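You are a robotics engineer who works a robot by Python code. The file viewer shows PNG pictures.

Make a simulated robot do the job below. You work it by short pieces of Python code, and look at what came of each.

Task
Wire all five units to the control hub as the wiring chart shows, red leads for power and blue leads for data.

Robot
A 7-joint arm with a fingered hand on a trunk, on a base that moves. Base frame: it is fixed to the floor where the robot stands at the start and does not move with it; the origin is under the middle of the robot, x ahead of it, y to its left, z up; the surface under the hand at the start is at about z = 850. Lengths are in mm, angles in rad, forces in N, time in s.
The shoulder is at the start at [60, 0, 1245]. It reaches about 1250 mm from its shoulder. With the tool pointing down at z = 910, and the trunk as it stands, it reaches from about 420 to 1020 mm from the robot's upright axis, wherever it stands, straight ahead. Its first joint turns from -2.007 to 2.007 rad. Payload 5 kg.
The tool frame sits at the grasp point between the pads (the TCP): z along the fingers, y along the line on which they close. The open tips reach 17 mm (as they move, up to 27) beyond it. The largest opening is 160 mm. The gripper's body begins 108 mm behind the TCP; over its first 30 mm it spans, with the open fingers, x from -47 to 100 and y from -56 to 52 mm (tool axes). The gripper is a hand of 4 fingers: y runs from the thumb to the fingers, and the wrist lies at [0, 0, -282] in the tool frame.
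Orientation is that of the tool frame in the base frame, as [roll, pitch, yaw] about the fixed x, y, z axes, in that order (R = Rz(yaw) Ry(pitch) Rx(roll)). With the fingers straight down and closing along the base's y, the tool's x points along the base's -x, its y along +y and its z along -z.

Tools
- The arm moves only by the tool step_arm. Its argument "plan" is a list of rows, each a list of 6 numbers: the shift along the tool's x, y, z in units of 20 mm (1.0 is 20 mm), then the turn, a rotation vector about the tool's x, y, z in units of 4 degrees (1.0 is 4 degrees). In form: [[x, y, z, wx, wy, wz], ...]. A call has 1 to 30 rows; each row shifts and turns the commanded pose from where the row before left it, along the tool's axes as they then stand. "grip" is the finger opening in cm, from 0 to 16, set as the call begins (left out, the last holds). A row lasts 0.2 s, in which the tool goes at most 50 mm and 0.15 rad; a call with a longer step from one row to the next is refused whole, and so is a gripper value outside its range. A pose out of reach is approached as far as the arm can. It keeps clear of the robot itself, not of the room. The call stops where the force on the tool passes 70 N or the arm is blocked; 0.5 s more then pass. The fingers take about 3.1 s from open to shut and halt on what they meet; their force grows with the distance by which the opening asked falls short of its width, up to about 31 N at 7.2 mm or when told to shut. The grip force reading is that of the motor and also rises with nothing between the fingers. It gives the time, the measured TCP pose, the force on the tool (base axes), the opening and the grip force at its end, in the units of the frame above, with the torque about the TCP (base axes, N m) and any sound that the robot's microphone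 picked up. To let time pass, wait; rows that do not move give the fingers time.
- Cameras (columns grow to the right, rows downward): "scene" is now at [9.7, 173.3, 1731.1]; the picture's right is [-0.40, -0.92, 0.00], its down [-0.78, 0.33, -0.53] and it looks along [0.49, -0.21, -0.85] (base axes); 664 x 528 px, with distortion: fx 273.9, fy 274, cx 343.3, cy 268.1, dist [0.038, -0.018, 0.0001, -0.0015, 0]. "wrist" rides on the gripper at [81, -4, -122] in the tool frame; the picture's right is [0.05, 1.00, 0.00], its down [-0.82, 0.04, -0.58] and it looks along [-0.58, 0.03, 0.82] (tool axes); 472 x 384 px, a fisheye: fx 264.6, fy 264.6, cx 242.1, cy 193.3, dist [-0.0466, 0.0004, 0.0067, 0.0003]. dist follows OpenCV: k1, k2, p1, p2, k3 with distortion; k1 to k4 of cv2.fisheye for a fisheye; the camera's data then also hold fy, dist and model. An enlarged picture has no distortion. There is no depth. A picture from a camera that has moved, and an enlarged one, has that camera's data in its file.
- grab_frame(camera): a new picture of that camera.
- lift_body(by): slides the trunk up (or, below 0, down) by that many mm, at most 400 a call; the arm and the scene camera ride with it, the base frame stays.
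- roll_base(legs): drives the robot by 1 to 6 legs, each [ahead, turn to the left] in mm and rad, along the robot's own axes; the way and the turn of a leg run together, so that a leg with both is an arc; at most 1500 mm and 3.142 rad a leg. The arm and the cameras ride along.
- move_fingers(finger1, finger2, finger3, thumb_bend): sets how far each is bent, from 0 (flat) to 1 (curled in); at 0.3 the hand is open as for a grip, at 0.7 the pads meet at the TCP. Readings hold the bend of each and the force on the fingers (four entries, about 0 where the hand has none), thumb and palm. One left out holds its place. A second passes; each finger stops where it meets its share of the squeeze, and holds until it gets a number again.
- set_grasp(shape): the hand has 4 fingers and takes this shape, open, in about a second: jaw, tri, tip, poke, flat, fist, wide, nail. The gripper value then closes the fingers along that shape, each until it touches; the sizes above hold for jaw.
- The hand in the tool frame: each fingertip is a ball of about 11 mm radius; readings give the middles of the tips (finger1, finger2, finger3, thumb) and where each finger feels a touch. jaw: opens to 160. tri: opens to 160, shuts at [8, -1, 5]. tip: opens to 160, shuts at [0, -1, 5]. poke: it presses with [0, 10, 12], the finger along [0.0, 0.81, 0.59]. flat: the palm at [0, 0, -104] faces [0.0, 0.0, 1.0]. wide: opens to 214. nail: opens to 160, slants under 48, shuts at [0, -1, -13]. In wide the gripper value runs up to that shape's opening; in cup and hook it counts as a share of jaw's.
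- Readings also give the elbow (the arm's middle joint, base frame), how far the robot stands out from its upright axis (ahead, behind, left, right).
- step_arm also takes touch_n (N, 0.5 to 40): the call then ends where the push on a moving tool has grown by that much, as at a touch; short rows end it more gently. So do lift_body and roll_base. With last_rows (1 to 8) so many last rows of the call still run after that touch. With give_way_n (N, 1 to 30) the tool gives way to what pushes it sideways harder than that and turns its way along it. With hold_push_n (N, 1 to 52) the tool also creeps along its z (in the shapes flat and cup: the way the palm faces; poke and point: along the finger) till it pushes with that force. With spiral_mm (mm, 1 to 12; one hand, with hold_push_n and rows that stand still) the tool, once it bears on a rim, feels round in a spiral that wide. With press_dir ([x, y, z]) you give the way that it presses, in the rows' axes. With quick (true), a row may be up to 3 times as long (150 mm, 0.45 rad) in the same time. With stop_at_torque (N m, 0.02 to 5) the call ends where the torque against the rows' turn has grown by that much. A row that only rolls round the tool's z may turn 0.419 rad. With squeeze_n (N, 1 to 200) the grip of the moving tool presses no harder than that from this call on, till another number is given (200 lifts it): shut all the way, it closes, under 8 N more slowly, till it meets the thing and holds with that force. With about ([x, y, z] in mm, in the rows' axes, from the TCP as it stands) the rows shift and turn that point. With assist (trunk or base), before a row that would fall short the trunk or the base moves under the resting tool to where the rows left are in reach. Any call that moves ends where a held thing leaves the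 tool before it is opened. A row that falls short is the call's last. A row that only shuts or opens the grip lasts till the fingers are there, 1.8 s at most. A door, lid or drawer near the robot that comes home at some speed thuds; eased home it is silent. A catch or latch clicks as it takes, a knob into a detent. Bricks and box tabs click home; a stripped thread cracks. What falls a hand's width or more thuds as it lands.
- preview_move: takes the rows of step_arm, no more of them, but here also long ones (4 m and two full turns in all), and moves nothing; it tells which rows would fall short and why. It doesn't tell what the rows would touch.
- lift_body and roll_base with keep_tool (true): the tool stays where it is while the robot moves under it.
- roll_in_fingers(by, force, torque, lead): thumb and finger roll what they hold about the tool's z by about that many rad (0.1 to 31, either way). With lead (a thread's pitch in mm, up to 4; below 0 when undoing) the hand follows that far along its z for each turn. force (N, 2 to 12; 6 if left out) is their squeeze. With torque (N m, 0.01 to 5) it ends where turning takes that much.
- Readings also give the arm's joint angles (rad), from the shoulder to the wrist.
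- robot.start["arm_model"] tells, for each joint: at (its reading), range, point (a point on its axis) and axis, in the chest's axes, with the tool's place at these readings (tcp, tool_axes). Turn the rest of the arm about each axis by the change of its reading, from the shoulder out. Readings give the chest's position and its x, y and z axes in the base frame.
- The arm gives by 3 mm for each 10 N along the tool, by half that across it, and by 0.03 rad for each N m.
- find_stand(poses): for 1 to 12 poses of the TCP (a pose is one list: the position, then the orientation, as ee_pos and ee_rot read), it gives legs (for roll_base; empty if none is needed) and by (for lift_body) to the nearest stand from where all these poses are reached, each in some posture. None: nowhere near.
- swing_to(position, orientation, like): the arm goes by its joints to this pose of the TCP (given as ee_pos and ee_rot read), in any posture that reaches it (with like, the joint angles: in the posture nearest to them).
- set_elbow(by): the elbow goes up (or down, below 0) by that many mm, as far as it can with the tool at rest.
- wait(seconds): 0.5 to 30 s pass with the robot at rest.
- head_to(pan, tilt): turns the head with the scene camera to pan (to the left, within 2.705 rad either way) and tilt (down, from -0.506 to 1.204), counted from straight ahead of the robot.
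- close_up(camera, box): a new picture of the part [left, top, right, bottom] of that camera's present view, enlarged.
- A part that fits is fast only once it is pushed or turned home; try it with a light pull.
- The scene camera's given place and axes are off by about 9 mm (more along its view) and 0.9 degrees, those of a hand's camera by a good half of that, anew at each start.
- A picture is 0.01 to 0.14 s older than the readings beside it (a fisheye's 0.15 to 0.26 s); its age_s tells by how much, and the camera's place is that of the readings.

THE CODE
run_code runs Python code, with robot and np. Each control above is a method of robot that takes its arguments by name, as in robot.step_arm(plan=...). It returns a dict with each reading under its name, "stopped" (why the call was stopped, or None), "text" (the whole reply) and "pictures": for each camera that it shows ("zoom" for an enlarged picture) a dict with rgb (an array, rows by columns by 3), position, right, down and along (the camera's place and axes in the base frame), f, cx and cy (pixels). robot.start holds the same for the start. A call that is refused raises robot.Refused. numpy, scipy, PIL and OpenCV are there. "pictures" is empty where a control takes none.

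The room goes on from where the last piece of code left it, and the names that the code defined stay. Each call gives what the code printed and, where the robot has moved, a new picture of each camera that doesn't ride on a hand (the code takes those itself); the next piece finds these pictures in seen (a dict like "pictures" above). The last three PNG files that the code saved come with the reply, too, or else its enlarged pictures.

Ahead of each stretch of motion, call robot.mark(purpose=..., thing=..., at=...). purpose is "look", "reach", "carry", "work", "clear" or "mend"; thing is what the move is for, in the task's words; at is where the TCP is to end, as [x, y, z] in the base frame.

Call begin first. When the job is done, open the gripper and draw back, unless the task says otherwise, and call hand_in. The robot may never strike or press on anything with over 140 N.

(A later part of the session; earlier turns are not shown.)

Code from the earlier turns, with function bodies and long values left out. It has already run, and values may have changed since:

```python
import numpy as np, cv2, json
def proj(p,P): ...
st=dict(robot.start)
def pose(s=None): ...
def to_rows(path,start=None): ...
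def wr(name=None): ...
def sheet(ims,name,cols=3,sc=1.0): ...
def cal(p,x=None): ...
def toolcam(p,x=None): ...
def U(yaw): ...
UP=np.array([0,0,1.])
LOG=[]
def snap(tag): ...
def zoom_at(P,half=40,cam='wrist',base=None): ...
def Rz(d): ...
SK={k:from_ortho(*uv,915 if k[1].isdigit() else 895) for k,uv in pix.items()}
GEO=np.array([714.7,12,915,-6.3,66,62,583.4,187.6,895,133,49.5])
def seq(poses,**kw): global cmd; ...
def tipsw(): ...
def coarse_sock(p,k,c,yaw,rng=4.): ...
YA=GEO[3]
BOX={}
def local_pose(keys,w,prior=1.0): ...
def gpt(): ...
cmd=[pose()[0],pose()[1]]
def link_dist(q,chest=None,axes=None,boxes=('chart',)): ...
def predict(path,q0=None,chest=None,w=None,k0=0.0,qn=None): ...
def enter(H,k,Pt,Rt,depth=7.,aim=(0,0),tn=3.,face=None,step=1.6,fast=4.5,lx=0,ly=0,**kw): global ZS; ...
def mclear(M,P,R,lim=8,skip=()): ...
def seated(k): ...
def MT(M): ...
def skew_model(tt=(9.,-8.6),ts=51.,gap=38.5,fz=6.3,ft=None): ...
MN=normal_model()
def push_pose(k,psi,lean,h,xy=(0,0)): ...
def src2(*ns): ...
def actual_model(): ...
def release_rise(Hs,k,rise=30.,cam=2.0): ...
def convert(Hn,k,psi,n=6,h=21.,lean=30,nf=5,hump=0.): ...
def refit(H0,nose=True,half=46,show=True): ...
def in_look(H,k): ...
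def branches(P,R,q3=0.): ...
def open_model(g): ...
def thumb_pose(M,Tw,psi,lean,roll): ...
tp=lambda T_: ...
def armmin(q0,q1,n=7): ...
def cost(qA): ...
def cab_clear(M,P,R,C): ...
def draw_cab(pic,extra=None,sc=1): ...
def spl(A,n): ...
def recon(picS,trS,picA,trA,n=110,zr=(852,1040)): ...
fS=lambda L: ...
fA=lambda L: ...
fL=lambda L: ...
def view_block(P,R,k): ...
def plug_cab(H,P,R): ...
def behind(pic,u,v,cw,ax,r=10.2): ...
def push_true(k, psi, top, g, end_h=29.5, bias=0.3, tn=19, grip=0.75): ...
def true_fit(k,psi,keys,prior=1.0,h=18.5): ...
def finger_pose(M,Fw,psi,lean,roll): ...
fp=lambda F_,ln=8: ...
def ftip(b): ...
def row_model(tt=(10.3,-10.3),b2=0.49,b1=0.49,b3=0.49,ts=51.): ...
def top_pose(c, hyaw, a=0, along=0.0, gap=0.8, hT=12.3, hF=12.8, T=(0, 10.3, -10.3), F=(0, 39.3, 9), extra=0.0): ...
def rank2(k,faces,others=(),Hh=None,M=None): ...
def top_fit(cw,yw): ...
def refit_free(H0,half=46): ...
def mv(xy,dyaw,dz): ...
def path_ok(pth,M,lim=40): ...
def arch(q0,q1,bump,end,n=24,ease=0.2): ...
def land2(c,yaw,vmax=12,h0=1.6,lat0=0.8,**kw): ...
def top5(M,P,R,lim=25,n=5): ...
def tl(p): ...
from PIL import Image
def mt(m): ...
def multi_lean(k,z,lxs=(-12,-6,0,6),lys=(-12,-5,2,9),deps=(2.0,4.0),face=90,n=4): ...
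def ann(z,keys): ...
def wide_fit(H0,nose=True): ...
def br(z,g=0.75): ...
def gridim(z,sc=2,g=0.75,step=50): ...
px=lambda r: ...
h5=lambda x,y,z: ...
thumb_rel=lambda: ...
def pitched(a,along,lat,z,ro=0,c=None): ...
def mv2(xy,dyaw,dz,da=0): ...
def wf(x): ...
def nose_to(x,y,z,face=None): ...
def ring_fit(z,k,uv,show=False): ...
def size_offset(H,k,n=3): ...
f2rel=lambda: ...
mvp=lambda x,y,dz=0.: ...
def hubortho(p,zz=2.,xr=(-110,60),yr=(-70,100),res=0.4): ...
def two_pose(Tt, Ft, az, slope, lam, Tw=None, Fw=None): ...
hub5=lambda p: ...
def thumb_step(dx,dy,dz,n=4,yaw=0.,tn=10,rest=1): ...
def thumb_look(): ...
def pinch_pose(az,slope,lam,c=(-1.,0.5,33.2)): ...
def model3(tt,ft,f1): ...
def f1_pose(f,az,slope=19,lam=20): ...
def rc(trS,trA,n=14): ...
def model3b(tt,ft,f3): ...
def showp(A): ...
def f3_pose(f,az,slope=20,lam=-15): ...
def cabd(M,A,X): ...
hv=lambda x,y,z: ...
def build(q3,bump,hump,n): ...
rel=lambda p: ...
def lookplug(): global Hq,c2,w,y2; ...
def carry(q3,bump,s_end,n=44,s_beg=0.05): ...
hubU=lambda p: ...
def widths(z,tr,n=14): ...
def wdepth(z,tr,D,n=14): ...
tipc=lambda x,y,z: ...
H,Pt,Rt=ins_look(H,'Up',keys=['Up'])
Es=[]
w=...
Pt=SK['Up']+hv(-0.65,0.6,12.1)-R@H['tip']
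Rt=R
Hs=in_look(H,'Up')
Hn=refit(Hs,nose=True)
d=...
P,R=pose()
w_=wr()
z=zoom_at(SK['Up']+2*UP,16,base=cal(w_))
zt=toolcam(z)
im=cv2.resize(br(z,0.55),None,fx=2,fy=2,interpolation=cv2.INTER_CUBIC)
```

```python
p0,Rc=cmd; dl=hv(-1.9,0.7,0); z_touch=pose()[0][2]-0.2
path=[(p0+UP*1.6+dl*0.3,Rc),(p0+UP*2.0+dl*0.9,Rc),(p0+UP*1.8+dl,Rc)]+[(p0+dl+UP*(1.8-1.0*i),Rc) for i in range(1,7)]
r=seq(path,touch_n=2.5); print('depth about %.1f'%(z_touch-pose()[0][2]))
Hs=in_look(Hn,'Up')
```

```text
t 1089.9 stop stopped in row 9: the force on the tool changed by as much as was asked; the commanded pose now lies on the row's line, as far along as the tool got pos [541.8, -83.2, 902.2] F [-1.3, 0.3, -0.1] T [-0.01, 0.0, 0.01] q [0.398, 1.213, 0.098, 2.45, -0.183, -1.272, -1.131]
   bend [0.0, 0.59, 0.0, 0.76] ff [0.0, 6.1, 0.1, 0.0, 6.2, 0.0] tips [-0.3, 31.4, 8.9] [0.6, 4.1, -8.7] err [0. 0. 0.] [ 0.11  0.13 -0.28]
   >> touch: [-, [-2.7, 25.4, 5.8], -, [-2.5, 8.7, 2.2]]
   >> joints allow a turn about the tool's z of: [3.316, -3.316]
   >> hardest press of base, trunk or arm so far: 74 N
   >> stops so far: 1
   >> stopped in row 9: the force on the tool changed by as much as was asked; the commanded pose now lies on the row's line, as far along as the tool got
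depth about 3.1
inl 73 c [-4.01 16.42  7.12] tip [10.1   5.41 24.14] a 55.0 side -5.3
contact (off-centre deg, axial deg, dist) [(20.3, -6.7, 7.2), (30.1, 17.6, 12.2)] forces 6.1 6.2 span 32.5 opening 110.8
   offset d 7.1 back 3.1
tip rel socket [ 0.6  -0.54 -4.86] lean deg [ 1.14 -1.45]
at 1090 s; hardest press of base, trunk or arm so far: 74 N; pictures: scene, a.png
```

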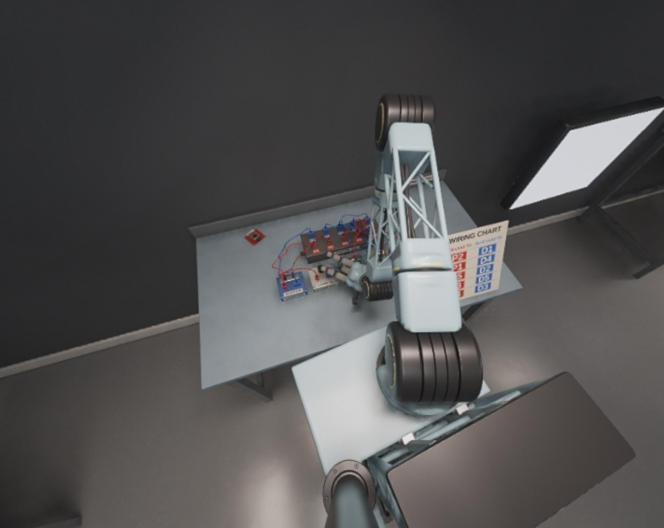

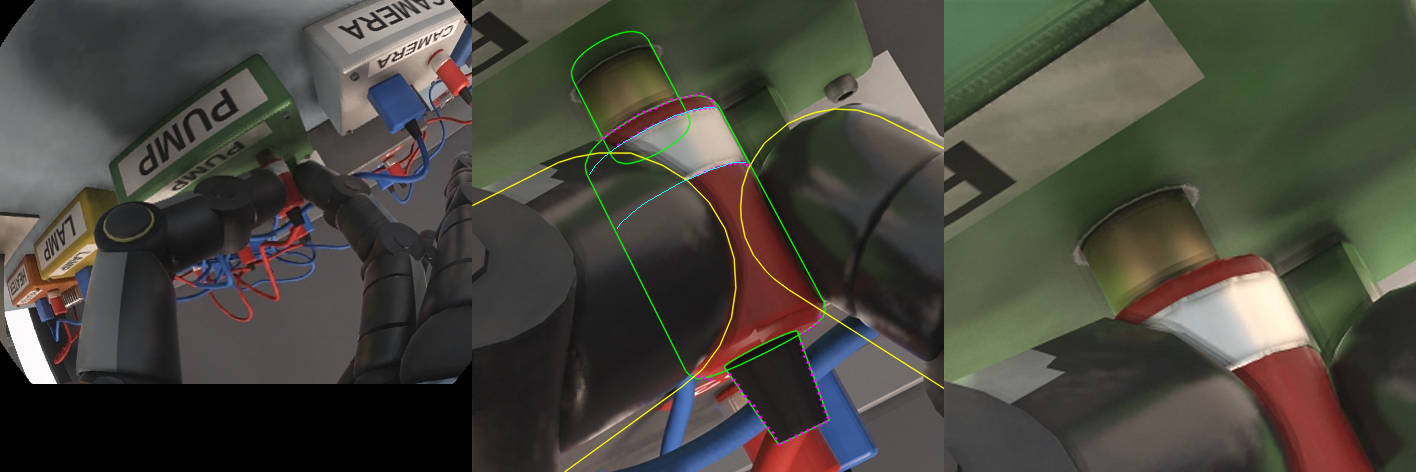

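```python
p0,Rc=cmd
r=seq([(p0+hv(-0.5,0.1,0)*min(1,i/2)-UP*0.9*i,Rc) for i in range(1,5)],touch_n=4.5); print('depth about %.1f'%(z_touch-pose()[0][2]))
Hs=in_look(Hs,'Up'); P,R=pose(); print(mclear(MT(actual_model()),P+np.array([-1,0.5,1.3]),R,lim=15))
```

```text
t 1091.0 stop None pos [540.6, -83.0, 902.2] F [-1.3, 0.3, 3.9] T [0.06, -0.02, -0.03] q [0.398, 1.22, 0.096, 2.447, -0.187, -1.279, -1.129]
   bend [0.0, 0.58, 0.0, 0.76] ff [0.1, 6.3, 0.0, 0.0, 6.5, 0.0] tips [-0.3, 31.4, 8.9] [0.6, 4.1, -8.7] err [-0.71  0.05  3.6 ] [ 0.12  0.02 -0.22]
   >> touch: [-, [-2.3, 25.3, 6.7], -, [-1.9, 8.7, 2.9]]
   >> joints allow a turn about the tool's z of: [3.142, -3.316]
   >> hardest press of base, trunk or arm so far: 74 N
   >> stops so far: 1
depth about 3.1
inl 71 c [-4.31 16.88  7.03] tip [ 9.52  5.93 24.32] a 55.8 side -4.9
contact (off-centre deg, axial deg, dist) [(22.7, 0.4, 6.8), (27.6, 21.6, 12.7)] forces 6.3 6.5 span 32.5 opening 110.4
   offset d 7.1 back 2.7
tip rel socket [ 0.1  -0.31 -4.4 ] lean deg [ 0.18 -1.14]
{'f2/unitU': 11.7, 'thumb/unitU': 11.9, 'f2/motor': 7.2}
at 1091 s; hardest press of base, trunk or arm so far: 74 N; pictures: scene, a.png
```

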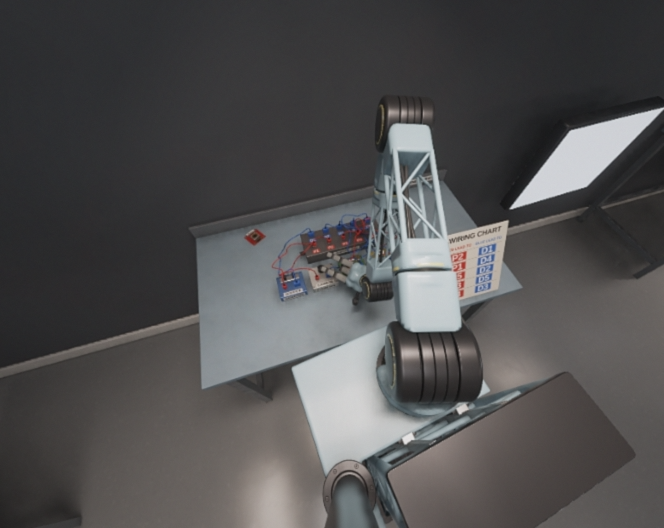

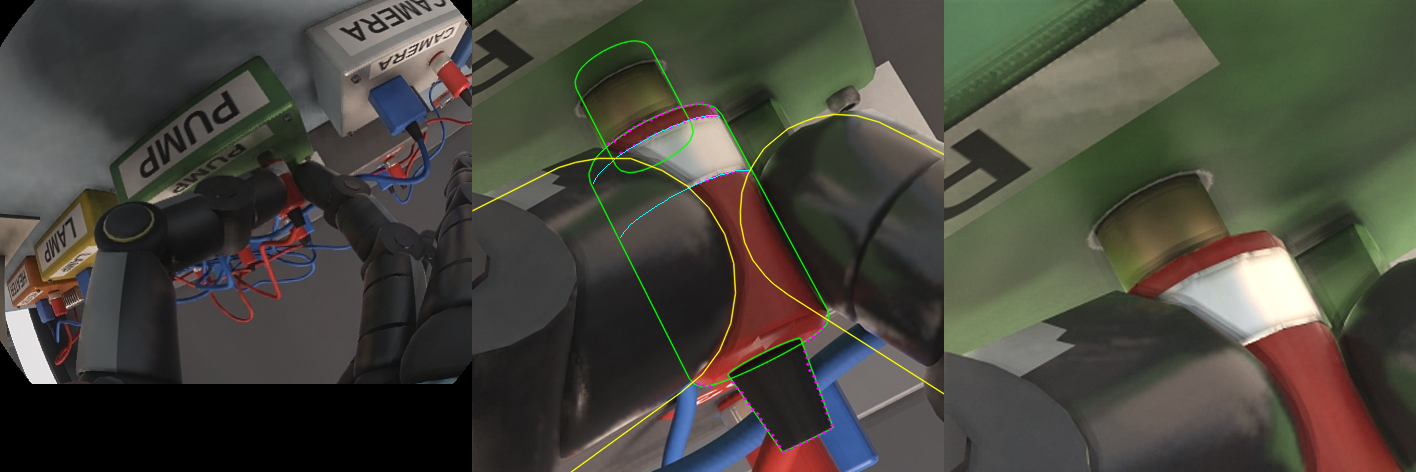

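```python
def nose_depth(Hx,k='Up'):
    P,R=pose(); out=[]
    for i in range(2):
        w_=wr(); z_=zoom_at(SK[k],24+3*i,base=cal(w_)); c0=P+R@Hx['tip']; c0[2]=SK[k][2]
        try:
            c1,sco=coarse_sock(cal(z_),k,SK[k],GEO[3],4.); o=ring_fit(z_,k,proj(cal(z_),c1)[0]); q=o['q']; qt=toolcam(z_)
            A=np.stack([q['right'],q['down'],q['along']],1); At=np.stack([qt['right'],qt['down'],qt['along']],1); o_=np.array(qt['position']); d_=At@(A.T@o['dirv']); ax=Hx['R'][:,0]
            sol=np.linalg.lstsq(np.stack([d_,ax],1),Hx['tip']-o_,rcond=None)[0]; out.append((round(float(sol[1]),2),o['n']))
        except Exception as e: out.append(repr(e))
    return out
print(nose_depth(Hs))
p0,Rc=cmd
r=seq([(p0+hv(0.2,0,0)*min(1,i/2)-UP*0.7*i,Rc) for i in range(1,4)]+[(p0+hv(0.2,0,0)-UP*2.1,Rc)],touch_n=4.); print('depth about %.1f'%(z_touch-pose()[0][2]))
Hs=in_look(Hs,'Up'); print(nose_depth(Hs))
```

```text
[(3.66, 78), (3.66, 78)]
t 1092.0 stop None pos [541.3, -83.4, 898.8] F [-1.2, -0.7, 5.5] T [0.04, -0.05, 0.01] q [0.398, 1.223, 0.096, 2.445, -0.187, -1.279, -1.129]
   bend [0.0, 0.58, 0.0, 0.76] ff [0.1, 6.4, 0.0, 0.0, 7.0, 0.0] tips [-0.3, 31.4, 8.9] [0.6, 4.1, -8.7] err [-0.21 -0.33  2.3 ] [ 0.12  0.02 -0.22]
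   >> touch: [-, [-2.5, 25.4, 5.3], -, [-1.9, 8.9, 3.0]]
   >> joints allow a turn about the tool's z of: [3.142, -3.316]
   >> hardest press of base, trunk or arm so far: 74 N
   >> stops so far: 1
depth about 6.5
inl 70 c [-4.53 17.17  6.72] tip [ 9.13  6.06 24.05] a 56.3 side -5.2
contact (off-centre deg, axial deg, dist) [(16.8, -8.2, 7.3), (26.9, 21.2, 12.9)] forces 6.4 7.0 span 32.5 opening 110.7
   offset d 7.1 back 2.3
tip rel socket [ 0.88 -0.86 -7.33] lean deg [ 0.07 -0.58]
[(5.34, 78), (5.34, 78)]
at 1092 s; hardest press of base, trunk or arm so far: 74 N; pictures: scene, a.png
```

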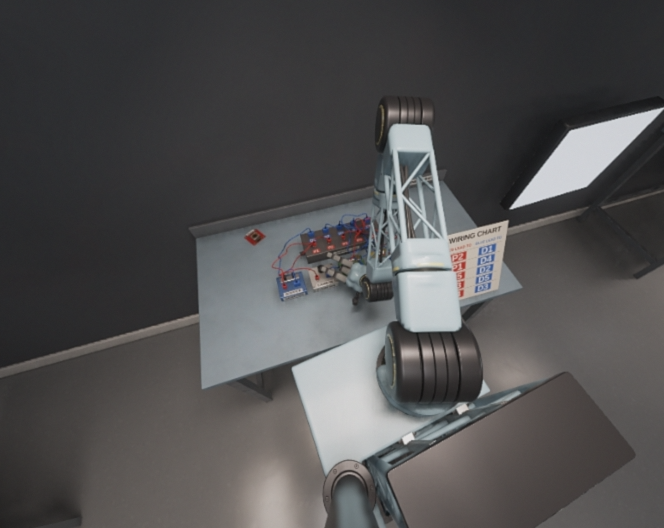

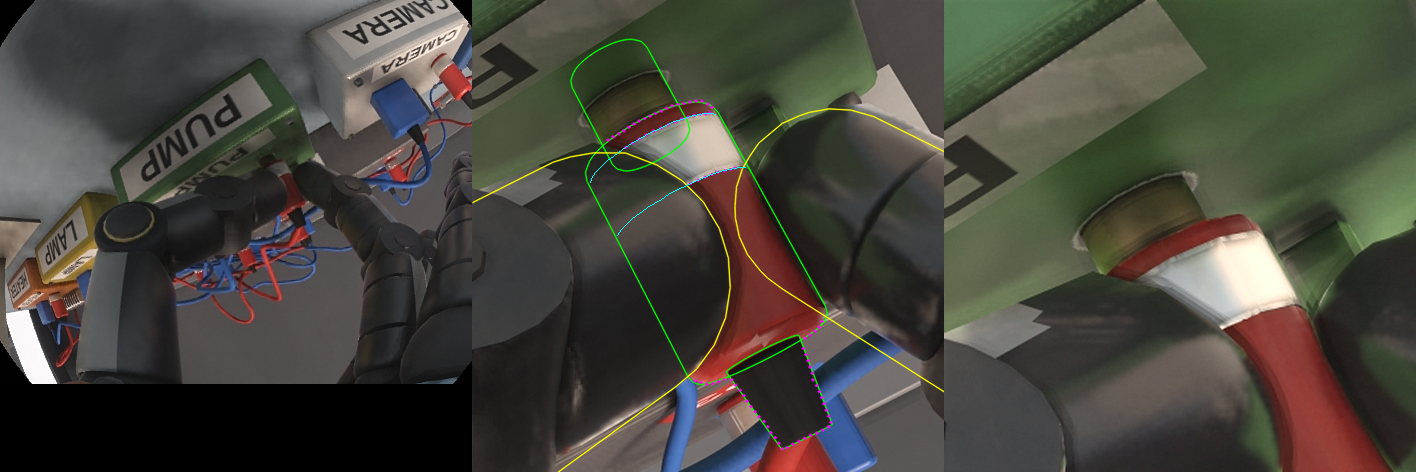

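```python
p0,Rc=cmd
r=seq([(p0-UP*0.7*i,Rc) for i in range(1,5)]+[(p0-UP*2.8,Rc)],touch_n=4.)
Hs=in_look(Hs,'Up'); print(nose_depth(Hs)); P,R=pose(); print([hubU(t).tolist() for t in tipsw()])
```

```text
t 1093.2 stop None pos [541.4, -82.4, 897.5] F [-2.0, -1.2, 6.1] T [0.03, -0.06, -0.01] q [0.396, 1.23, 0.094, 2.44, -0.187, -1.283, -1.129]
   bend [0.0, 0.58, 0.0, 0.76] ff [0.0, 5.9, 0.0, 0.0, 8.2, 0.1] tips [0.1, 33.7, 8.4] [0.1, 4.3, -7.9] err [-0.11  0.67  3.8 ] [ 0.06 -0.09 -0.36]
   >> touch: [-, [-3.2, 24.2, 7.1], -, [-2.4, 8.1, 4.7]]
   >> joints allow a turn about the tool's z of: [3.142, -3.316]
   >> hardest press of base, trunk or arm so far: 74 N
   >> stops so far: 1
inl 69 c [-6.25 18.12  5.47] tip [ 7.81  6.98 22.46] a 55.1 side -5.6
contact (off-centre deg, axial deg, dist) [(27.5, 8.6, 10.1), (33.0, 24.4, 13.4)] forces 5.9 8.2 span 33.6 opening 110.1
   offset d 8.1 back 0.4
tip rel socket [ 1.02 -0.06 -6.35] lean deg [ 1.05 -1.11]
[(5.94, 74), (5.94, 76)]
[[5.8, 106.8, 62.5], [5.8, 16.1, 19.9], [41.7, 70.2, 95.9], [-17.0, -8.5, 17.9]]
at 1093 s; hardest press of base, trunk or arm so far: 74 N; pictures: scene, a.png
```

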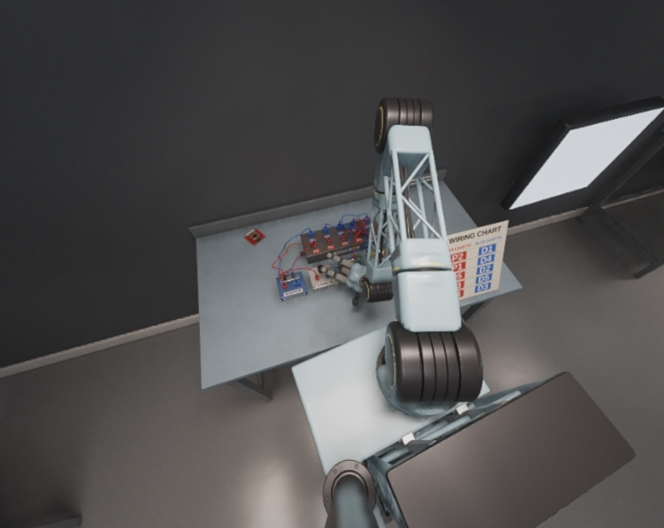

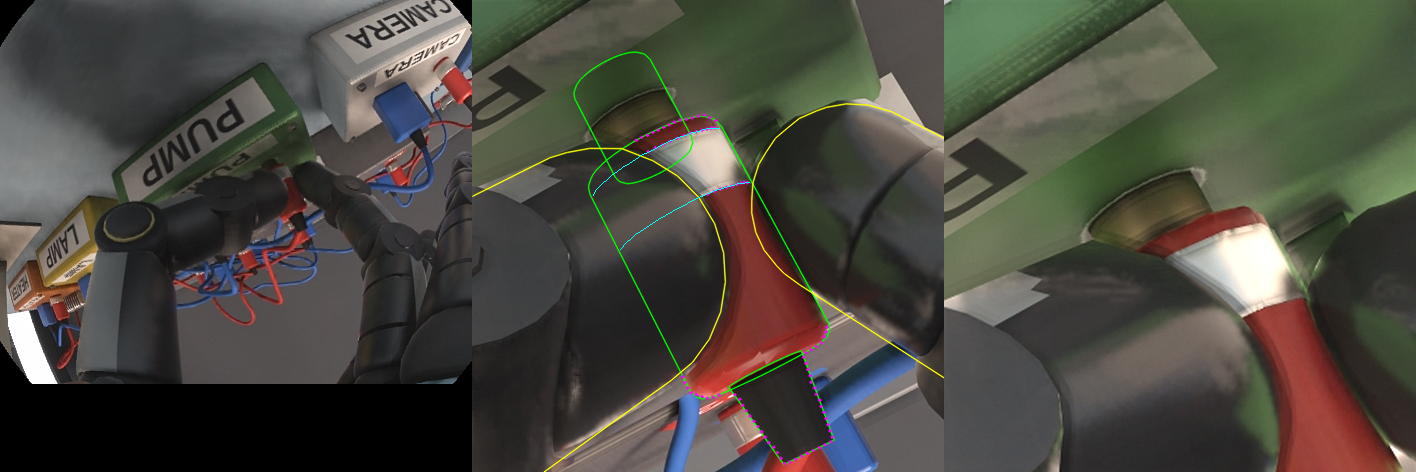

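```python
p0,Rc=cmd
r=seq([(p0+UP*1.3+U(133)*0.5,Rc),(p0+UP*2.6+U(133)*0.9,Rc)])
robot.mark(purpose='reach',thing='top of the red plug at the pump',at=[float(v) for v in push_pose('Up',140,28,42)[0]])
P0,R0=release_rise(Hs,'Up',rise=31.,cam=4.)
w=snap('rel Up'); z=zoom_at(SK['Up']+20*UP,50,base=cal(w)); Hn=multi_lean('Up',z,face=133,lxs=(-6,0,6),lys=(-6,0,6),deps=(4.,6.)); sheet([w,Hn['im'],br(z,0.65)],'a.png',3)
```

```text
t 1093.9 stop None pos [541.2, -82.0, 898.7] F [-2.7, -0.2, -0.2] T [0.01, -0.01, -0.02] q [0.394, 1.225, 0.094, 2.443, -0.183, -1.278, -1.129]
   bend [0.0, 0.59, 0.0, 0.76] ff [0.0, 5.6, 0.1, 0.1, 7.3, 0.1] tips [0.0, 31.9, 9.3] [0.0, 4.3, -8.3] err [0.3  0.41 2.4 ] [ 0.09  0.06 -0.19]
   >> touch: [-, [-3.0, 25.6, 7.3], -, [-2.6, 6.6, 5.3]]
   >> joints allow a turn about the tool's z of: [3.142, -3.316]
   >> hardest press of base, trunk or arm so far: 74 N
   >> stops so far: 1
t 1095.0 stop None pos [539.8, -82.0, 899.4] F [-1.76, -0.14, 0.01] T [-0.02, -0.01, 0.04] q [0.394, 1.225, 0.094, 2.443, -0.185, -1.278, -1.129]
   bend [0.0, 0.51, 0.0, 0.76] ff [0.0, 0.1, 0.0, 0.0, 2.1, 0.0] tips [0.2, 47.0, 8.4] [0.0, 4.7, -6.7] err [-1.1   0.41  3.1 ] [ 0.02  0.06 -0.34]
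   >> touch: [-, -, -, [-3.1, 9.1, 4.0]]
   >> hardest press of base, trunk or arm so far: 74 N
   >> stops so far: 1
t 1096.1 stop None pos [535.5, -81.3, 929.2] F [-0.1, -0.8, -0.4] T [-0.04, 0.01, -0.01] q [0.391, 1.157, 0.096, 2.499, -0.176, -1.269, -1.122]
   bend [0.0, 0.51, 0.0, 0.76] ff [0.0, 0.1, 0.0, 0.0, 0.1, 0.0] tips [-0.4, 48.4, 6.9] [-0.4, 3.9, -8.0] err [-0.54 -0.09  1.9 ] [ 0.11  0.13 -0.28]
   >> joints allow a turn about the tool's z of: [3.316, -3.316]
   >> hardest press of base, trunk or arm so far: 74 N
   >> stops so far: 1
110 (-6, -6, 4.0) c [ 5.8  6.  29.1] tip-SK [-1.5 -0.3 -3.3] lean [ 4.2 -1.7]
110 (0, -6, 4.0) c [ 5.8  6.  29.1] tip-SK [-1.5 -0.3 -3.3] lean [ 4.3 -1.8]
110 (0, 0, 4.0) c [ 5.8  6.  29.1] tip-SK [-1.5 -0.3 -3.3] lean [ 4.3 -1.7]
110 (0, -6, 6.0) c [ 5.8  6.  29.1] tip-SK [-1.5 -0.3 -3.3] lean [ 4.2 -1.7]
at 1096 s; hardest press of base, trunk or arm so far: 74 N; pictures: scene, a.png
```

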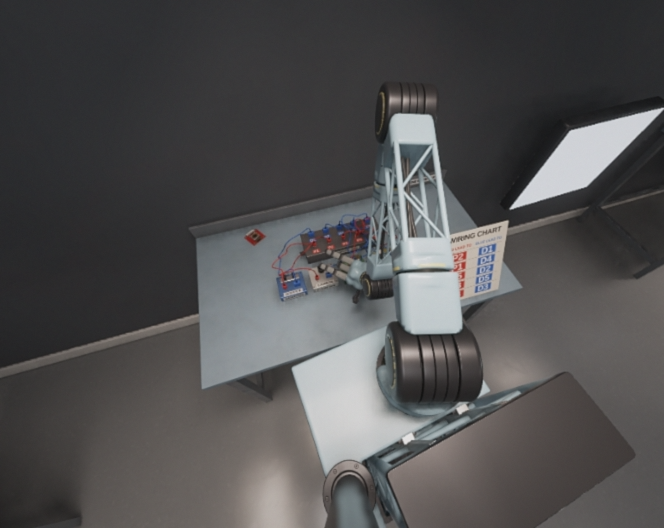

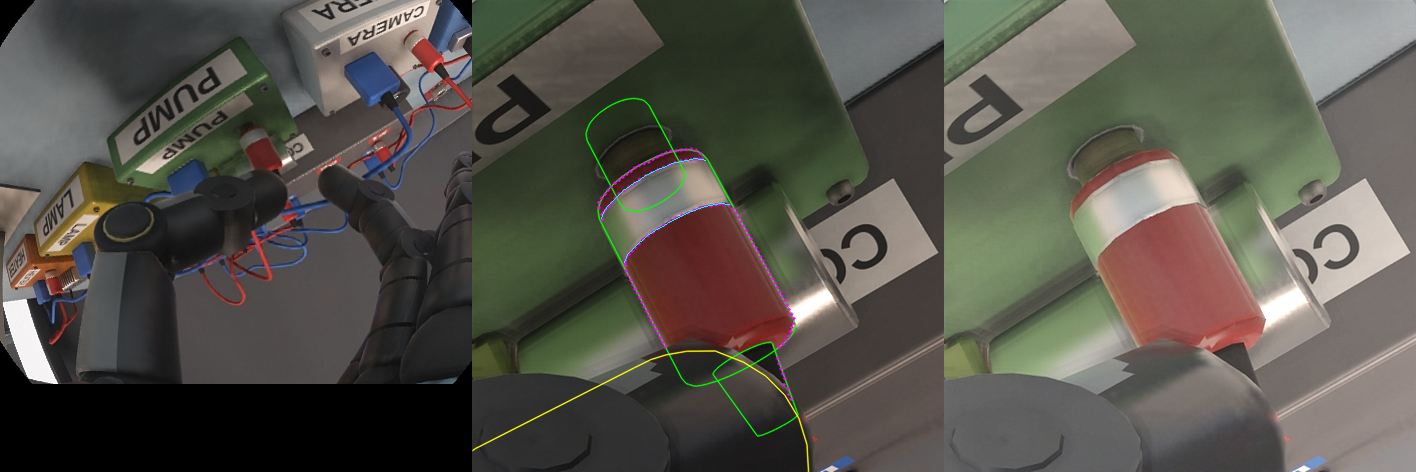

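```python
P,R=pose(); Hn['top']=Hn['top2']=P+R@(Hn['c']-14*Hn['R'][:,0]); print(hubU(Hn['top']),[hubU(t).tolist() for t in tipsw()])
for psi in (135,145,155,165):
    A=push_pose('Up',psi,28,33,(0,0)); print(psi,mclear(MT(MN),*A,lim=12), branches(*A,0.1)[1].round(2), min(link_dist(branches(*A,0.1)[1]).values()))
PS=148
pth=convert(Hn,'Up',PS,lean=28,n=6,h=18.); qs=path_ok(pth,MN,lim=12); print(robot.preview_move(plan=to_rows(pth))['text'].split('\n')[0])
```

```text
[ 1.5 -1.3 35.2] [[-0.1, 107.3, 94.2], [4.6, 28.0, 59.6], [35.9, 70.7, 127.4], [-22.9, -8.7, 49.8]]
135 {'f1/lens': 5.3, 'f2/motor': 5.1} [ 0.04  0.97  0.1   2.34  0.72 -0.67 -1.47] 202
145 {'f1/lens': 5.9, 'f2/motor': 7.0, 'f1/plugCp': 10.7, 'f1/bootCp': 9.6} [ 0.09  0.97  0.1   2.37  0.53 -0.71 -1.5 ] 181
155 {'f2/motor': 9.2, 'thumb/plugUd': 11.5, 'f1/plugCp': -2.6, 'f1/bootCp': -7.2} [ 0.14  0.98  0.1   2.4   0.36 -0.73 -1.57] 159
165 {'f2/motor': 11.2, 'thumb/plugUd': 10.5, 'f1/plugCp': 1.0, 'f1/bootCp': 2.0} [ 0.2   0.98  0.1   2.41  0.19 -0.75 -1.65] 137
6 rows, turn per row 0.08
arm axis distances {'wdrum/chart': (126, '1/6')} end q [-0.01  0.92 -0.01  2.4   0.41 -0.65 -1.4 ] elbow [ 484.    2. 1653.]
  max dq 0.11 max step 6 mm 0.08 rad {'thumb/plugUd': (7.7, '1/6')}
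every row is in reach
at 1096 s; hardest press of base, trunk or arm so far: 74 N; pictures: scene
```

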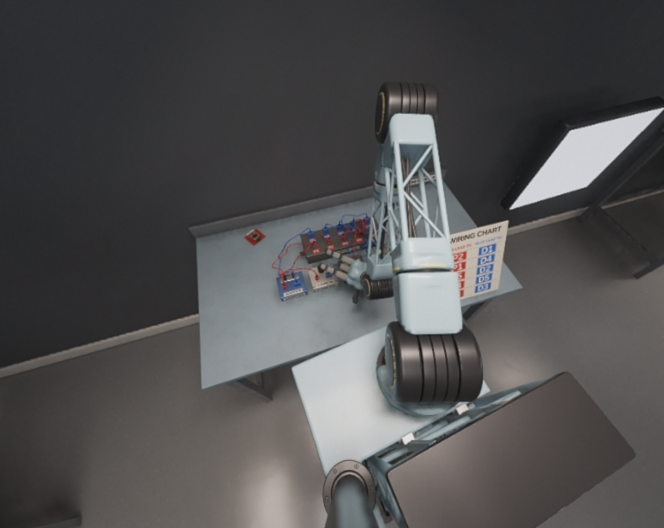

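```python
print(MN['pt'][MN['ks']==0][::3].round(0).tolist()); print(LOG[410]['tips'])
for n in ('lens','plugCp','bootCp','plugCd','unitC'): print(n,hubU(BOX[n][0]),BOX[n][1])
def Mpush(y1,z1):
    M=dict(MN); keep=~np.isin(M['ks'],(0,2)); M1=skew_model(ft=(y1,z1)); add=M1['ks']==1
    M['pt']=np.vstack([M['pt'][keep],M1['pt'][add]+[30,0,0],M1['pt'][add]+[-30,0,0]]); M['rad']=np.concatenate([M['rad'][keep],M1['rad'][add],M1['rad'][add]]); M['ks']=np.concatenate([M['ks'][keep],np.zeros(add.sum(),int),np.full(add.sum(),2)]); return M
Mp=Mpush(97,4)
for lean in (28,18,10):
  for psi in (115,125,135,145,160,175,190):
    A=push_pose('Up',psi,lean,33,(0,0)); print(lean,psi,hubU(A[0]+A[1]@[30,97,4]),{k:v for k,v in mclear(MT(Mp),*A,lim=10).items()},{k:v for k,v in mclear(MT(MN),*A,lim=10).items() if k[:2] in('f1','f3')})
```

```text
[[30.0, 37.0, -109.0], [30.0, 60.0, -81.0], [30.0, 76.0, -62.0], [30.0, 94.0, -44.0], [30.0, 106.0, -32.0], [30.0, 117.0, -22.0]]
[[ 30.3  95.5   4. ]
 [  0.1   9.4   5.1]
 [-30.2  94.7   5.3]
 [  0.6 -14.3   4.1]]
lens [ 38.1 110.   10.1] [12. 12. 10.]
plugCp [  0.1 135.   14. ] [ 7.6  7.6 14. ]
bootCp [  0.1 135.   34. ] [3.7 3.7 6. ]
plugCd [ 0. 85. 14.] [ 6.6 13.  14. ]
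unitC [ 12.1 110.  -18.5] [48.  53.  18.6]
28 115 [69.9 73.7 19.5] {'f2/motor': 1.7} {}
28 125 [56.1 84.7 19.5] {'f1/unitC': 6.4, 'f1/lens': 2.5, 'f2/motor': 3.3} {}
28 135 [40.5 93.2 19.5] {'f1/unitC': 6.2, 'f1/lens': -5.5, 'f2/motor': 5.1} {'f1/lens': 5.3}
28 145 [23.7 98.8 19.5] {'f1/unitC': 6.2, 'f1/lens': -7.9, 'f2/motor': 7.0, 'f1/plugCd': 1.9, 'f1/bootCd': 5.0} {'f1/lens': 5.9, 'f1/bootCp': 9.6}
28 160 [ -2.7 101.6  19.5] {'f1/unitC': 6.2, 'f1/plugCd': -6.7, 'f1/bootCd': 3.7} {'f1/plugCp': -2.6, 'f1/bootCp': -8.7}
28 175 [-28.9  97.4  19.5] {'f1/unitC': 6.2, 'thumb/plugUd': 9.7} {}
28 190 [-53.1  86.6  19.5] {'thumb/motor': 6.8, 'f3/plugCd': 9.7, 'thumb/plugUd': 9.4, 'f3/bootCd': 4.6, 'thumb/bootUd': 9.3} {}
18 115 [68.9 75.4 24.4] {'f3/hub': 7.0, 'f2/motor': 1.6} {}
18 125 [54.8 86.2 24.4] {'f3/hub': 9.9, 'f1/lens': 3.2, 'f2/motor': 3.2} {}
18 135 [39.  94.4 24.4] {'f1/lens': -4.7, 'f2/motor': 5.1} {}
18 145 [22.  99.7 24.4] {'f1/lens': -4.4, 'f2/motor': 7.1, 'f1/plugCd': 3.8, 'f1/bootCd': 8.5} {}
18 160 [ -4.5 102.   24.4] {'f3/lens': 9.9, 'f1/plugCd': -6.2, 'f1/bootCd': 3.5} {'f1/plugCp': 3.5, 'f1/bootCp': -7.9}
18 175 [-30.8  97.4  24.4] {'f3/lens': 9.8} {}
18 190 [-54.9  86.1  24.4] {'thumb/motor': 8.5, 'f3/plugCd': 5.2, 'f3/bootCd': 3.4} {}
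10 115 [68.5 76.1 28.5] {'f3/hub': 3.6, 'f2/motor': 1.5} {}
10 125 [54.2 86.9 28.5] {'f3/hub': 5.9, 'f1/lens': 4.2, 'f2/motor': 3.0} {}
10 135 [38.3 95.  28.5] {'f1/lens': -4.4, 'f2/motor': 4.9} {}
10 145 [ 21.2 100.2  28.5] {'f1/lens': -2.5, 'f2/motor': 7.2, 'f1/plugCd': 4.5, 'f1/bootCd': 9.4} {}
10 160 [ -5.4 102.2  28.5] {'f3/lens': 6.3, 'f1/plugCd': -6.0, 'f1/bootCd': 3.4} {'f1/plugCp': 8.2, 'f1/bootCp': -3.5}
10 175 [-31.7  97.4  28.5] {'f3/lens': 6.4} {}
10 190 [-55.8  85.8  28.5] {'thumb/motor': 8.6, 'f3/plugCd': 1.4, 'f3/bootCd': 3.4} {'f3/bootCp': 8.1}
at 1096 s; hardest press of base, trunk or arm so far: 74 N; pictures: none, as the robot has not moved
```

```python
PS=177; pth=convert(Hn,'Up',PS,lean=24,n=9,h=19.,hump=2.); qs=path_ok(pth,MN,lim=12); print(robot.preview_move(plan=to_rows(pth))['text'].split('\n')[0])
t0_=np.array(st['fingertips']); 
for i,(p,R) in enumerate(pth):
    s_=min(1,(i+1)/5); print(hubU(p+R@(t0_[3]*(1-s_)+np.array([0,-23,4])*s_)),hubU(p+R@(t0_[1]*(1-s_)+np.array([0,21,6])*s_)),end=' | ')
A=push_pose('Up',PS,24,33,(0,0)); print('\n',mclear(MT(Mp),*A,lim=12),link_dist(predict([A],qs[-1])[-1]))
```

```text
9 rows, turn per row 0.08
arm axis distances {'wdrum/chart': (107, '4/9')} end q [ 0.08  0.9  -0.1   2.4  -0.19 -0.59 -1.46] elbow [ 477.  -37. 1662.]
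  max dq 0.08 max step 7 mm 0.08 rad {'thumb/plugUd': (7.6, '1/9')}
every row is in reach
[-18.6 -11.3  49.1] [ 5.  27.2 58. ] | [-14.9 -13.9  50.2] [ 4.9 26.1 58.3] | [-11.1 -16.4  50.9] [ 4.9 24.8 58.5] | [ -7.4 -18.7  51.4] [ 4.8 23.4 58.6] | [ -3.7 -20.8  51.6] [ 4.7 21.9 58.4] | [ -0.8 -23.2  52.5] [ 5.3 20.2 57.1] | [  0.4 -23.4  53.1] [ 4.  20.4 55.5] | [  1.7 -23.5  53.6] [ 2.7 20.5 53.8] | [  3.  -23.5  53.9] [ 1.4 20.5 52.1] | 
 {'f1/unitC': 8.1, 'thumb/motor': 10.4, 'thumb/plugUd': 9.8, 'f3/bootCd': 11.3, 'thumb/bootUd': 11.3} {'upper/chart': 475, 'elbow/chart': 537, 'fore/chart': 156, 'wdrum/chart': 113}
at 1096 s; hardest press of base, trunk or arm so far: 74 N; pictures: scene
```

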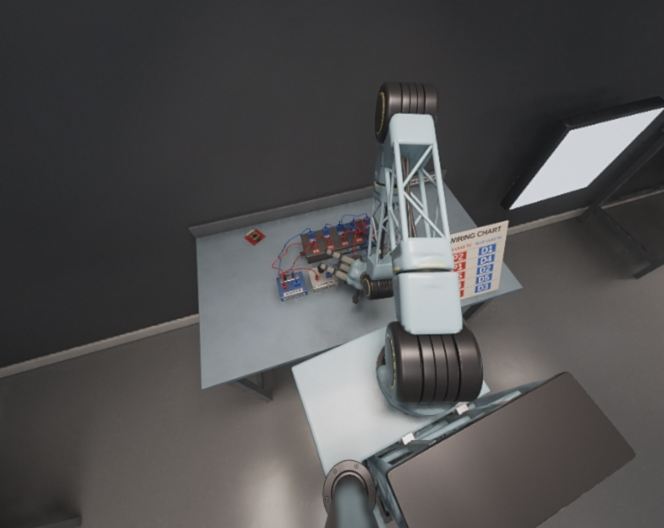

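```python
r=seq(pth+[pth[-1]]*2,grip=2.2)
top,g,Hq=true_fit('Up',PS+180,['Up'],prior=1.0); print([hubU(t).tolist() for t in tipsw()])
```

```text
t 1098.7 stop None pos [556.4, -71.2, 947.2] F [-0.11, -0.39, -0.06] T [0.0, -0.01, 0.0] q [0.065, 0.913, -0.103, 2.398, -0.178, -0.595, -1.461]
   bend [0.04, 0.65, 0.01, 0.64] ff [0.1, 0.0, 0.1, 0.0, 0.0, 0.0] tips [0.7, 21.0, 5.3] [0.0, -23.7, 3.9] err [0.8  1.74 2.58] [-0.45  0.07  0.02]
   >> joints allow a turn about the tool's z of: [5.585, -2.967]
   >> hardest press of base, trunk or arm so far: 74 N
   >> stops so far: 1
Up [-0.71 -1.94  0.  ] 0.35 32 0.84 False
true-read [-1.9 -2.5  0.4] inl 123 top [ 3.2 -2.6 31.4] mouth [ 0.1 -2. ] lean [ 5.5 -1. ] tips [ 0.5 -1.9 56.3]
[[-38.2, 118.4, 56.9], [1.1, 22.2, 54.9], [14.7, 127.4, 85.1], [3.6, -22.4, 56.8]]
at 1099 s; hardest press of base, trunk or arm so far: 74 N; pictures: scene, a.png
```

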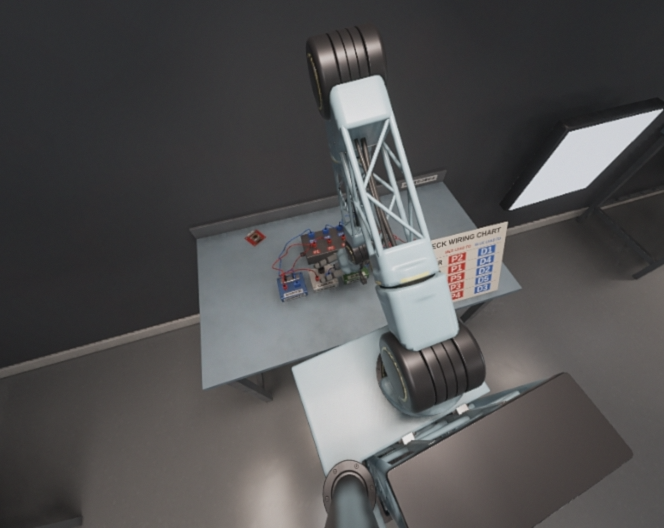

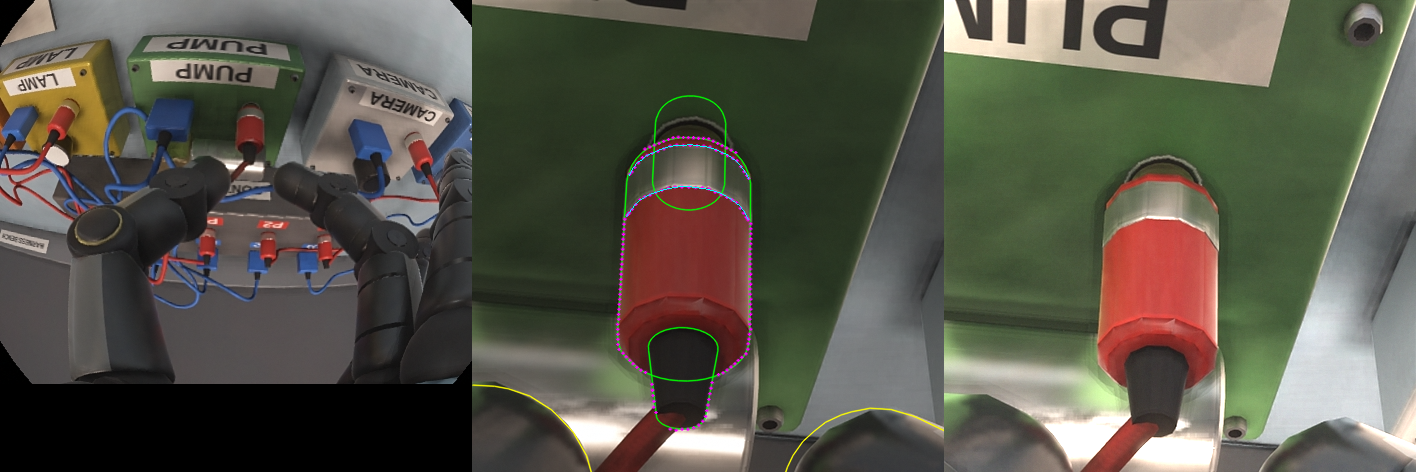

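```python
p0,Rc=cmd; d=np.array([2.0,-0.6,-14.3])
r=seq([(p0+d*s_,Rc) for s_ in (0.15,0.42,0.72,0.92,1,1,1)])
top,g,Hq=true_fit('Up',PS+180,['Up'],prior=1.0); print([hubU(t).tolist() for t in tipsw()])
```

```text
t 1100.2 stop None pos [557.5, -73.4, 931.1] F [0.12, 0.22, -0.01] T [0.01, 0.01, -0.01] q [0.065, 0.949, -0.105, 2.381, -0.178, -0.613, -1.461]
   bend [0.03, 0.65, 0.01, 0.64] ff [0.0, 0.0, 0.1, 0.0, 0.1, 0.1] tips [0.7, 21.0, 5.3] [0.0, -23.7, 3.9] err [-0.1   0.14  0.78] [-0.45  0.07  0.02]
   >> joints allow a turn about the tool's z of: [5.236, -2.967]
   >> hardest press of base, trunk or arm so far: 74 N
   >> stops so far: 1
Up [-0.55 -0.18  0.  ] 0.27 30 0.86 False
true-read [-0.9  0.4  1. ] inl 122 top [ 3.7 -0.8 31.2] mouth [ 0.6 -0.2] lean [ 5.7 -1.1] tips [ 2.6 -1.3 40.7]
[[-36.7, 118.6, 41.7], [2.4, 20.1, 38.8], [16.0, 125.3, 69.0], [5.0, -24.5, 40.7]]
at 1100 s; hardest press of base, trunk or arm so far: 74 N; pictures: scene, a.png
```

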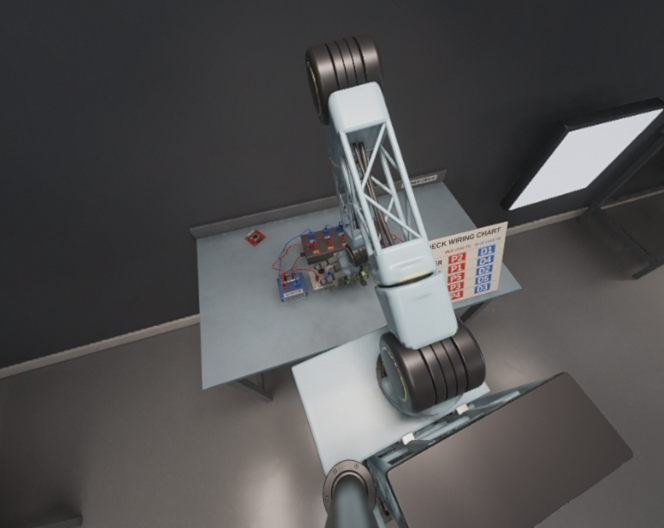

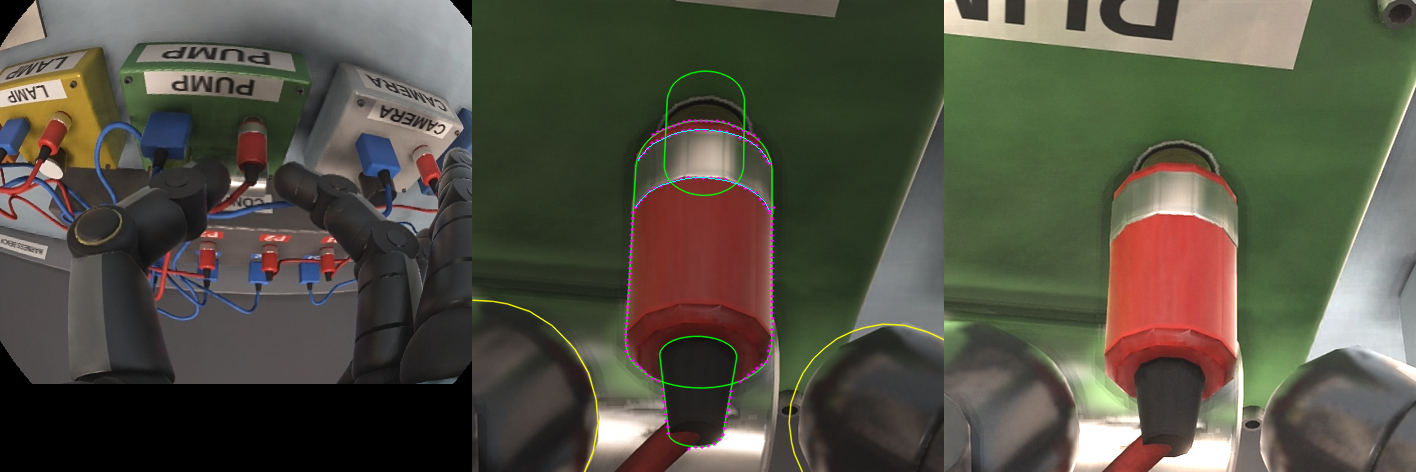

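```python
p0,Rc=cmd; p0=p0+np.array([1.0,0.2,0.8]); dl=np.array([-3.3,0.6,0])
robot.mark(purpose='work',thing='red plug into the pump power socket',at=[float(v) for v in p0+dl-UP*10])
r=seq([(p0,Rc)]*2+[(p0+dl*.25,Rc)]+[(p0+dl*min(1,.3+.2*i)-UP*1.7*i,Rc) for i in range(1,9)],grip=0.0,squeeze_n=13,touch_n=23)
w=snap('pushed Up'); z=zoom_at(SK['Up']+10*UP,45,base=cal(w)); sheet([w,br(z,0.7)],'a.png',2); print([hubU(t).tolist() for t in tipsw()])
```

```text
t 1102.9 stop None pos [556.9, -71.8, 924.1] F [2.4, -0.3, 15.3] T [0.01, -0.03, -0.04] q [0.061, 0.97, -0.106, 2.374, -0.175, -0.634, -1.459]
   bend [0.09, 0.7, 0.11, 0.68] ff [0.0, 10.9, 0.1, 0.1, 9.4, 0.0] tips [-0.1, 12.5, 4.2] [0.0, -15.2, 3.7] err [1.6  0.94 6.58] [-0.31 -0.28  0.03]
   >> touch: [-, [3.3, 6.5, 10.9], -, [3.4, -7.0, 8.8]]
   >> joints allow a turn about the tool's z of: [5.061, -2.967]
   >> heard: snap
   >> hardest press of base, trunk or arm so far: 74 N
   >> stops so far: 1
[[-34.8, 112.8, 29.2], [2.4, 13.2, 33.2], [20.1, 116.0, 54.2], [3.7, -14.5, 33.8]]
at 1103 s; hardest press of base, trunk or arm so far: 74 N; pictures: scene, a.png
```

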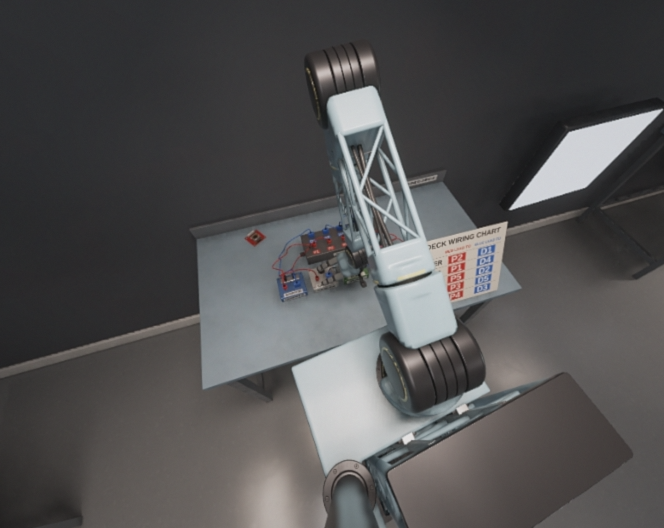

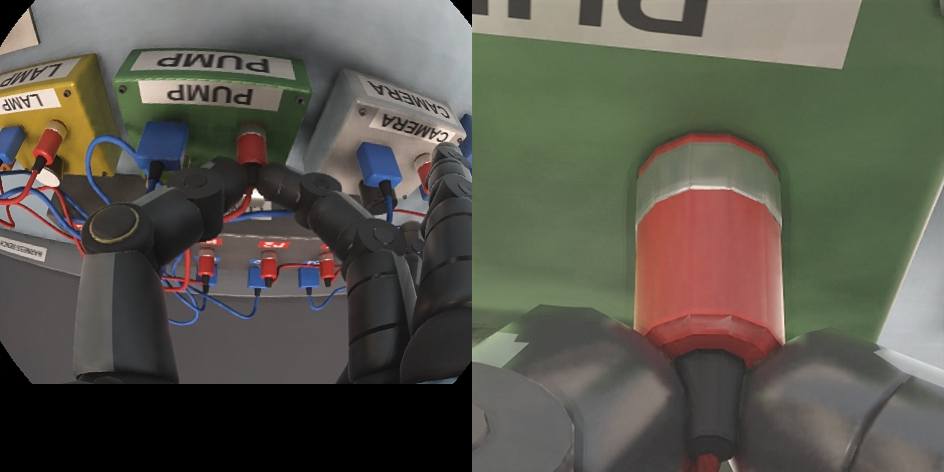

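```python
seated('Up'); p0,R0=cmd[0].copy(),cmd[1]; f_=U(177)
pre=[(p0+UP*u_+f_*a_,R0) for u_,a_ in ((2.,0),(4.5,0),(8.,0),(12.,0),(19.,2),(30.,7),(45,12),(62,15),(78,16),(86,16))]
qs=path_ok(pre,open_model(2.8),lim=10); print(robot.preview_move(plan=to_rows(pre))['text'].split('\n')[0])
robot.mark(purpose='clear',thing='red plug at the pump',at=[float(v) for v in pre[-1][0]])
r=seq(pre,grip=2.8,squeeze_n=30)
w=snap('left Up'); Image.fromarray(cv2.resize(br(w,0.75),None,fx=2.4,fy=2.4,interpolation=cv2.INTER_CUBIC)).save('a.png')
```

```text
arm axis distances {'wdrum/chart': (109, '1/10')} end q [ 0.08  0.77 -0.1   2.48 -0.21 -0.53 -1.45] elbow [ 435.  -33. 1722.]
  max dq 0.04 max step 17 mm 0.00 rad {'thumb/motor': (7.9, '1/10'), 'thumb/plugUd': (-3.8, '1/10'), 'thumb/bootUd': (-5.9, '1/10'), 'f2/plugUp': (6.7, '1/10'), 'thumb/plugUp': (6.6, '1/10')}
every row is in reach
t 1105.4 stop None pos [539.8, -72.1, 1005.4] F [0.0, 0.1, -0.2] T [0.0, 0.0, 0.01] q [0.068, 0.764, -0.108, 2.485, -0.197, -0.534, -1.457]
   bend [0.02, 0.63, 0.02, 0.62] ff [0.0, 0.0, 0.0, 0.1, 0.0, 0.1] tips [0.9, 25.1, 6.1] [0.1, -27.6, 4.3] err [ 0.48 -0.2   1.88] [-0.35 -0.1   0.12]
   >> joints allow a turn about the tool's z of: [6.283, -2.967]
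   >> hardest press of base, trunk or arm so far: 74 N
   >> stops so far: 1
at 1105 s; hardest press of base, trunk or arm so far: 74 N; pictures: scene, a.png
```

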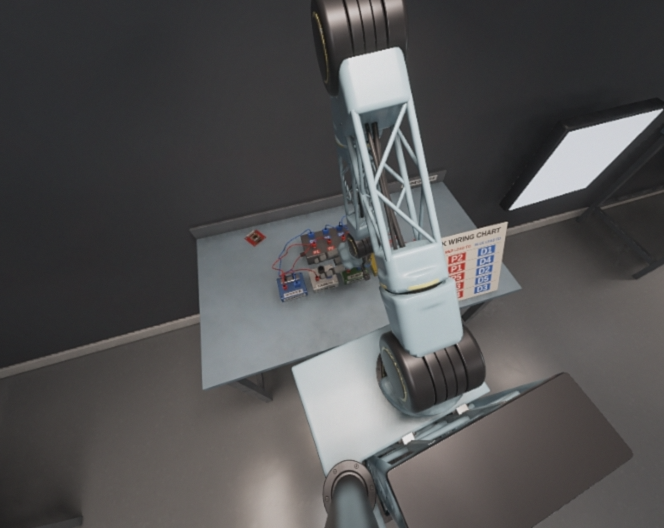

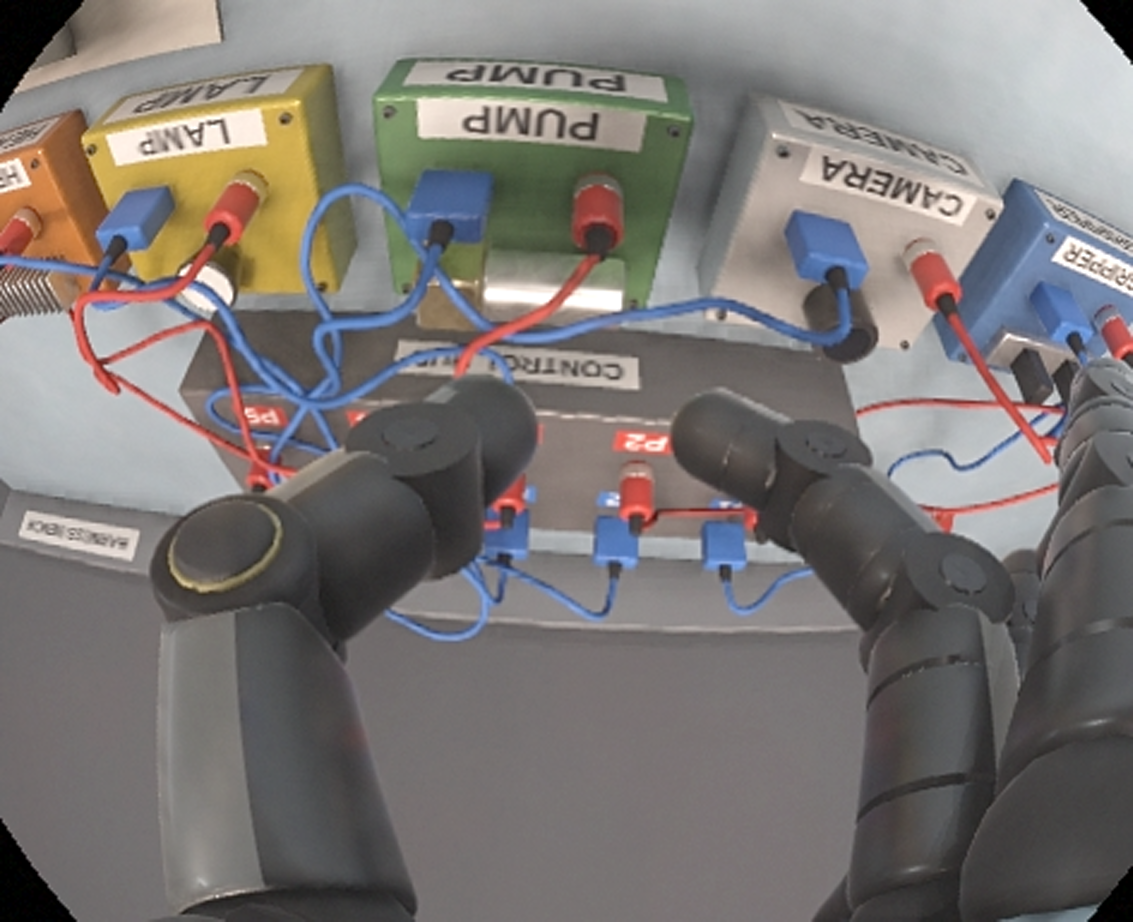

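```python
wc=cal(w); ims=[]
for k in ('Gd','Cp','Cd','Up','Ud','Lp','Ld','Hp','Gp'):
    z=zoom_at(SK[k]+10*UP,26,base=wc); im=np.ascontiguousarray(br(z,0.7)); cv2.putText(im,k,(8,28),0,0.9,(255,255,0),2); ims.append(im)
sheet(ims,'a.png',3,0.85)
```

```text
at 1105 s; hardest press of base, trunk or arm so far: 74 N; pictures: a.png
```

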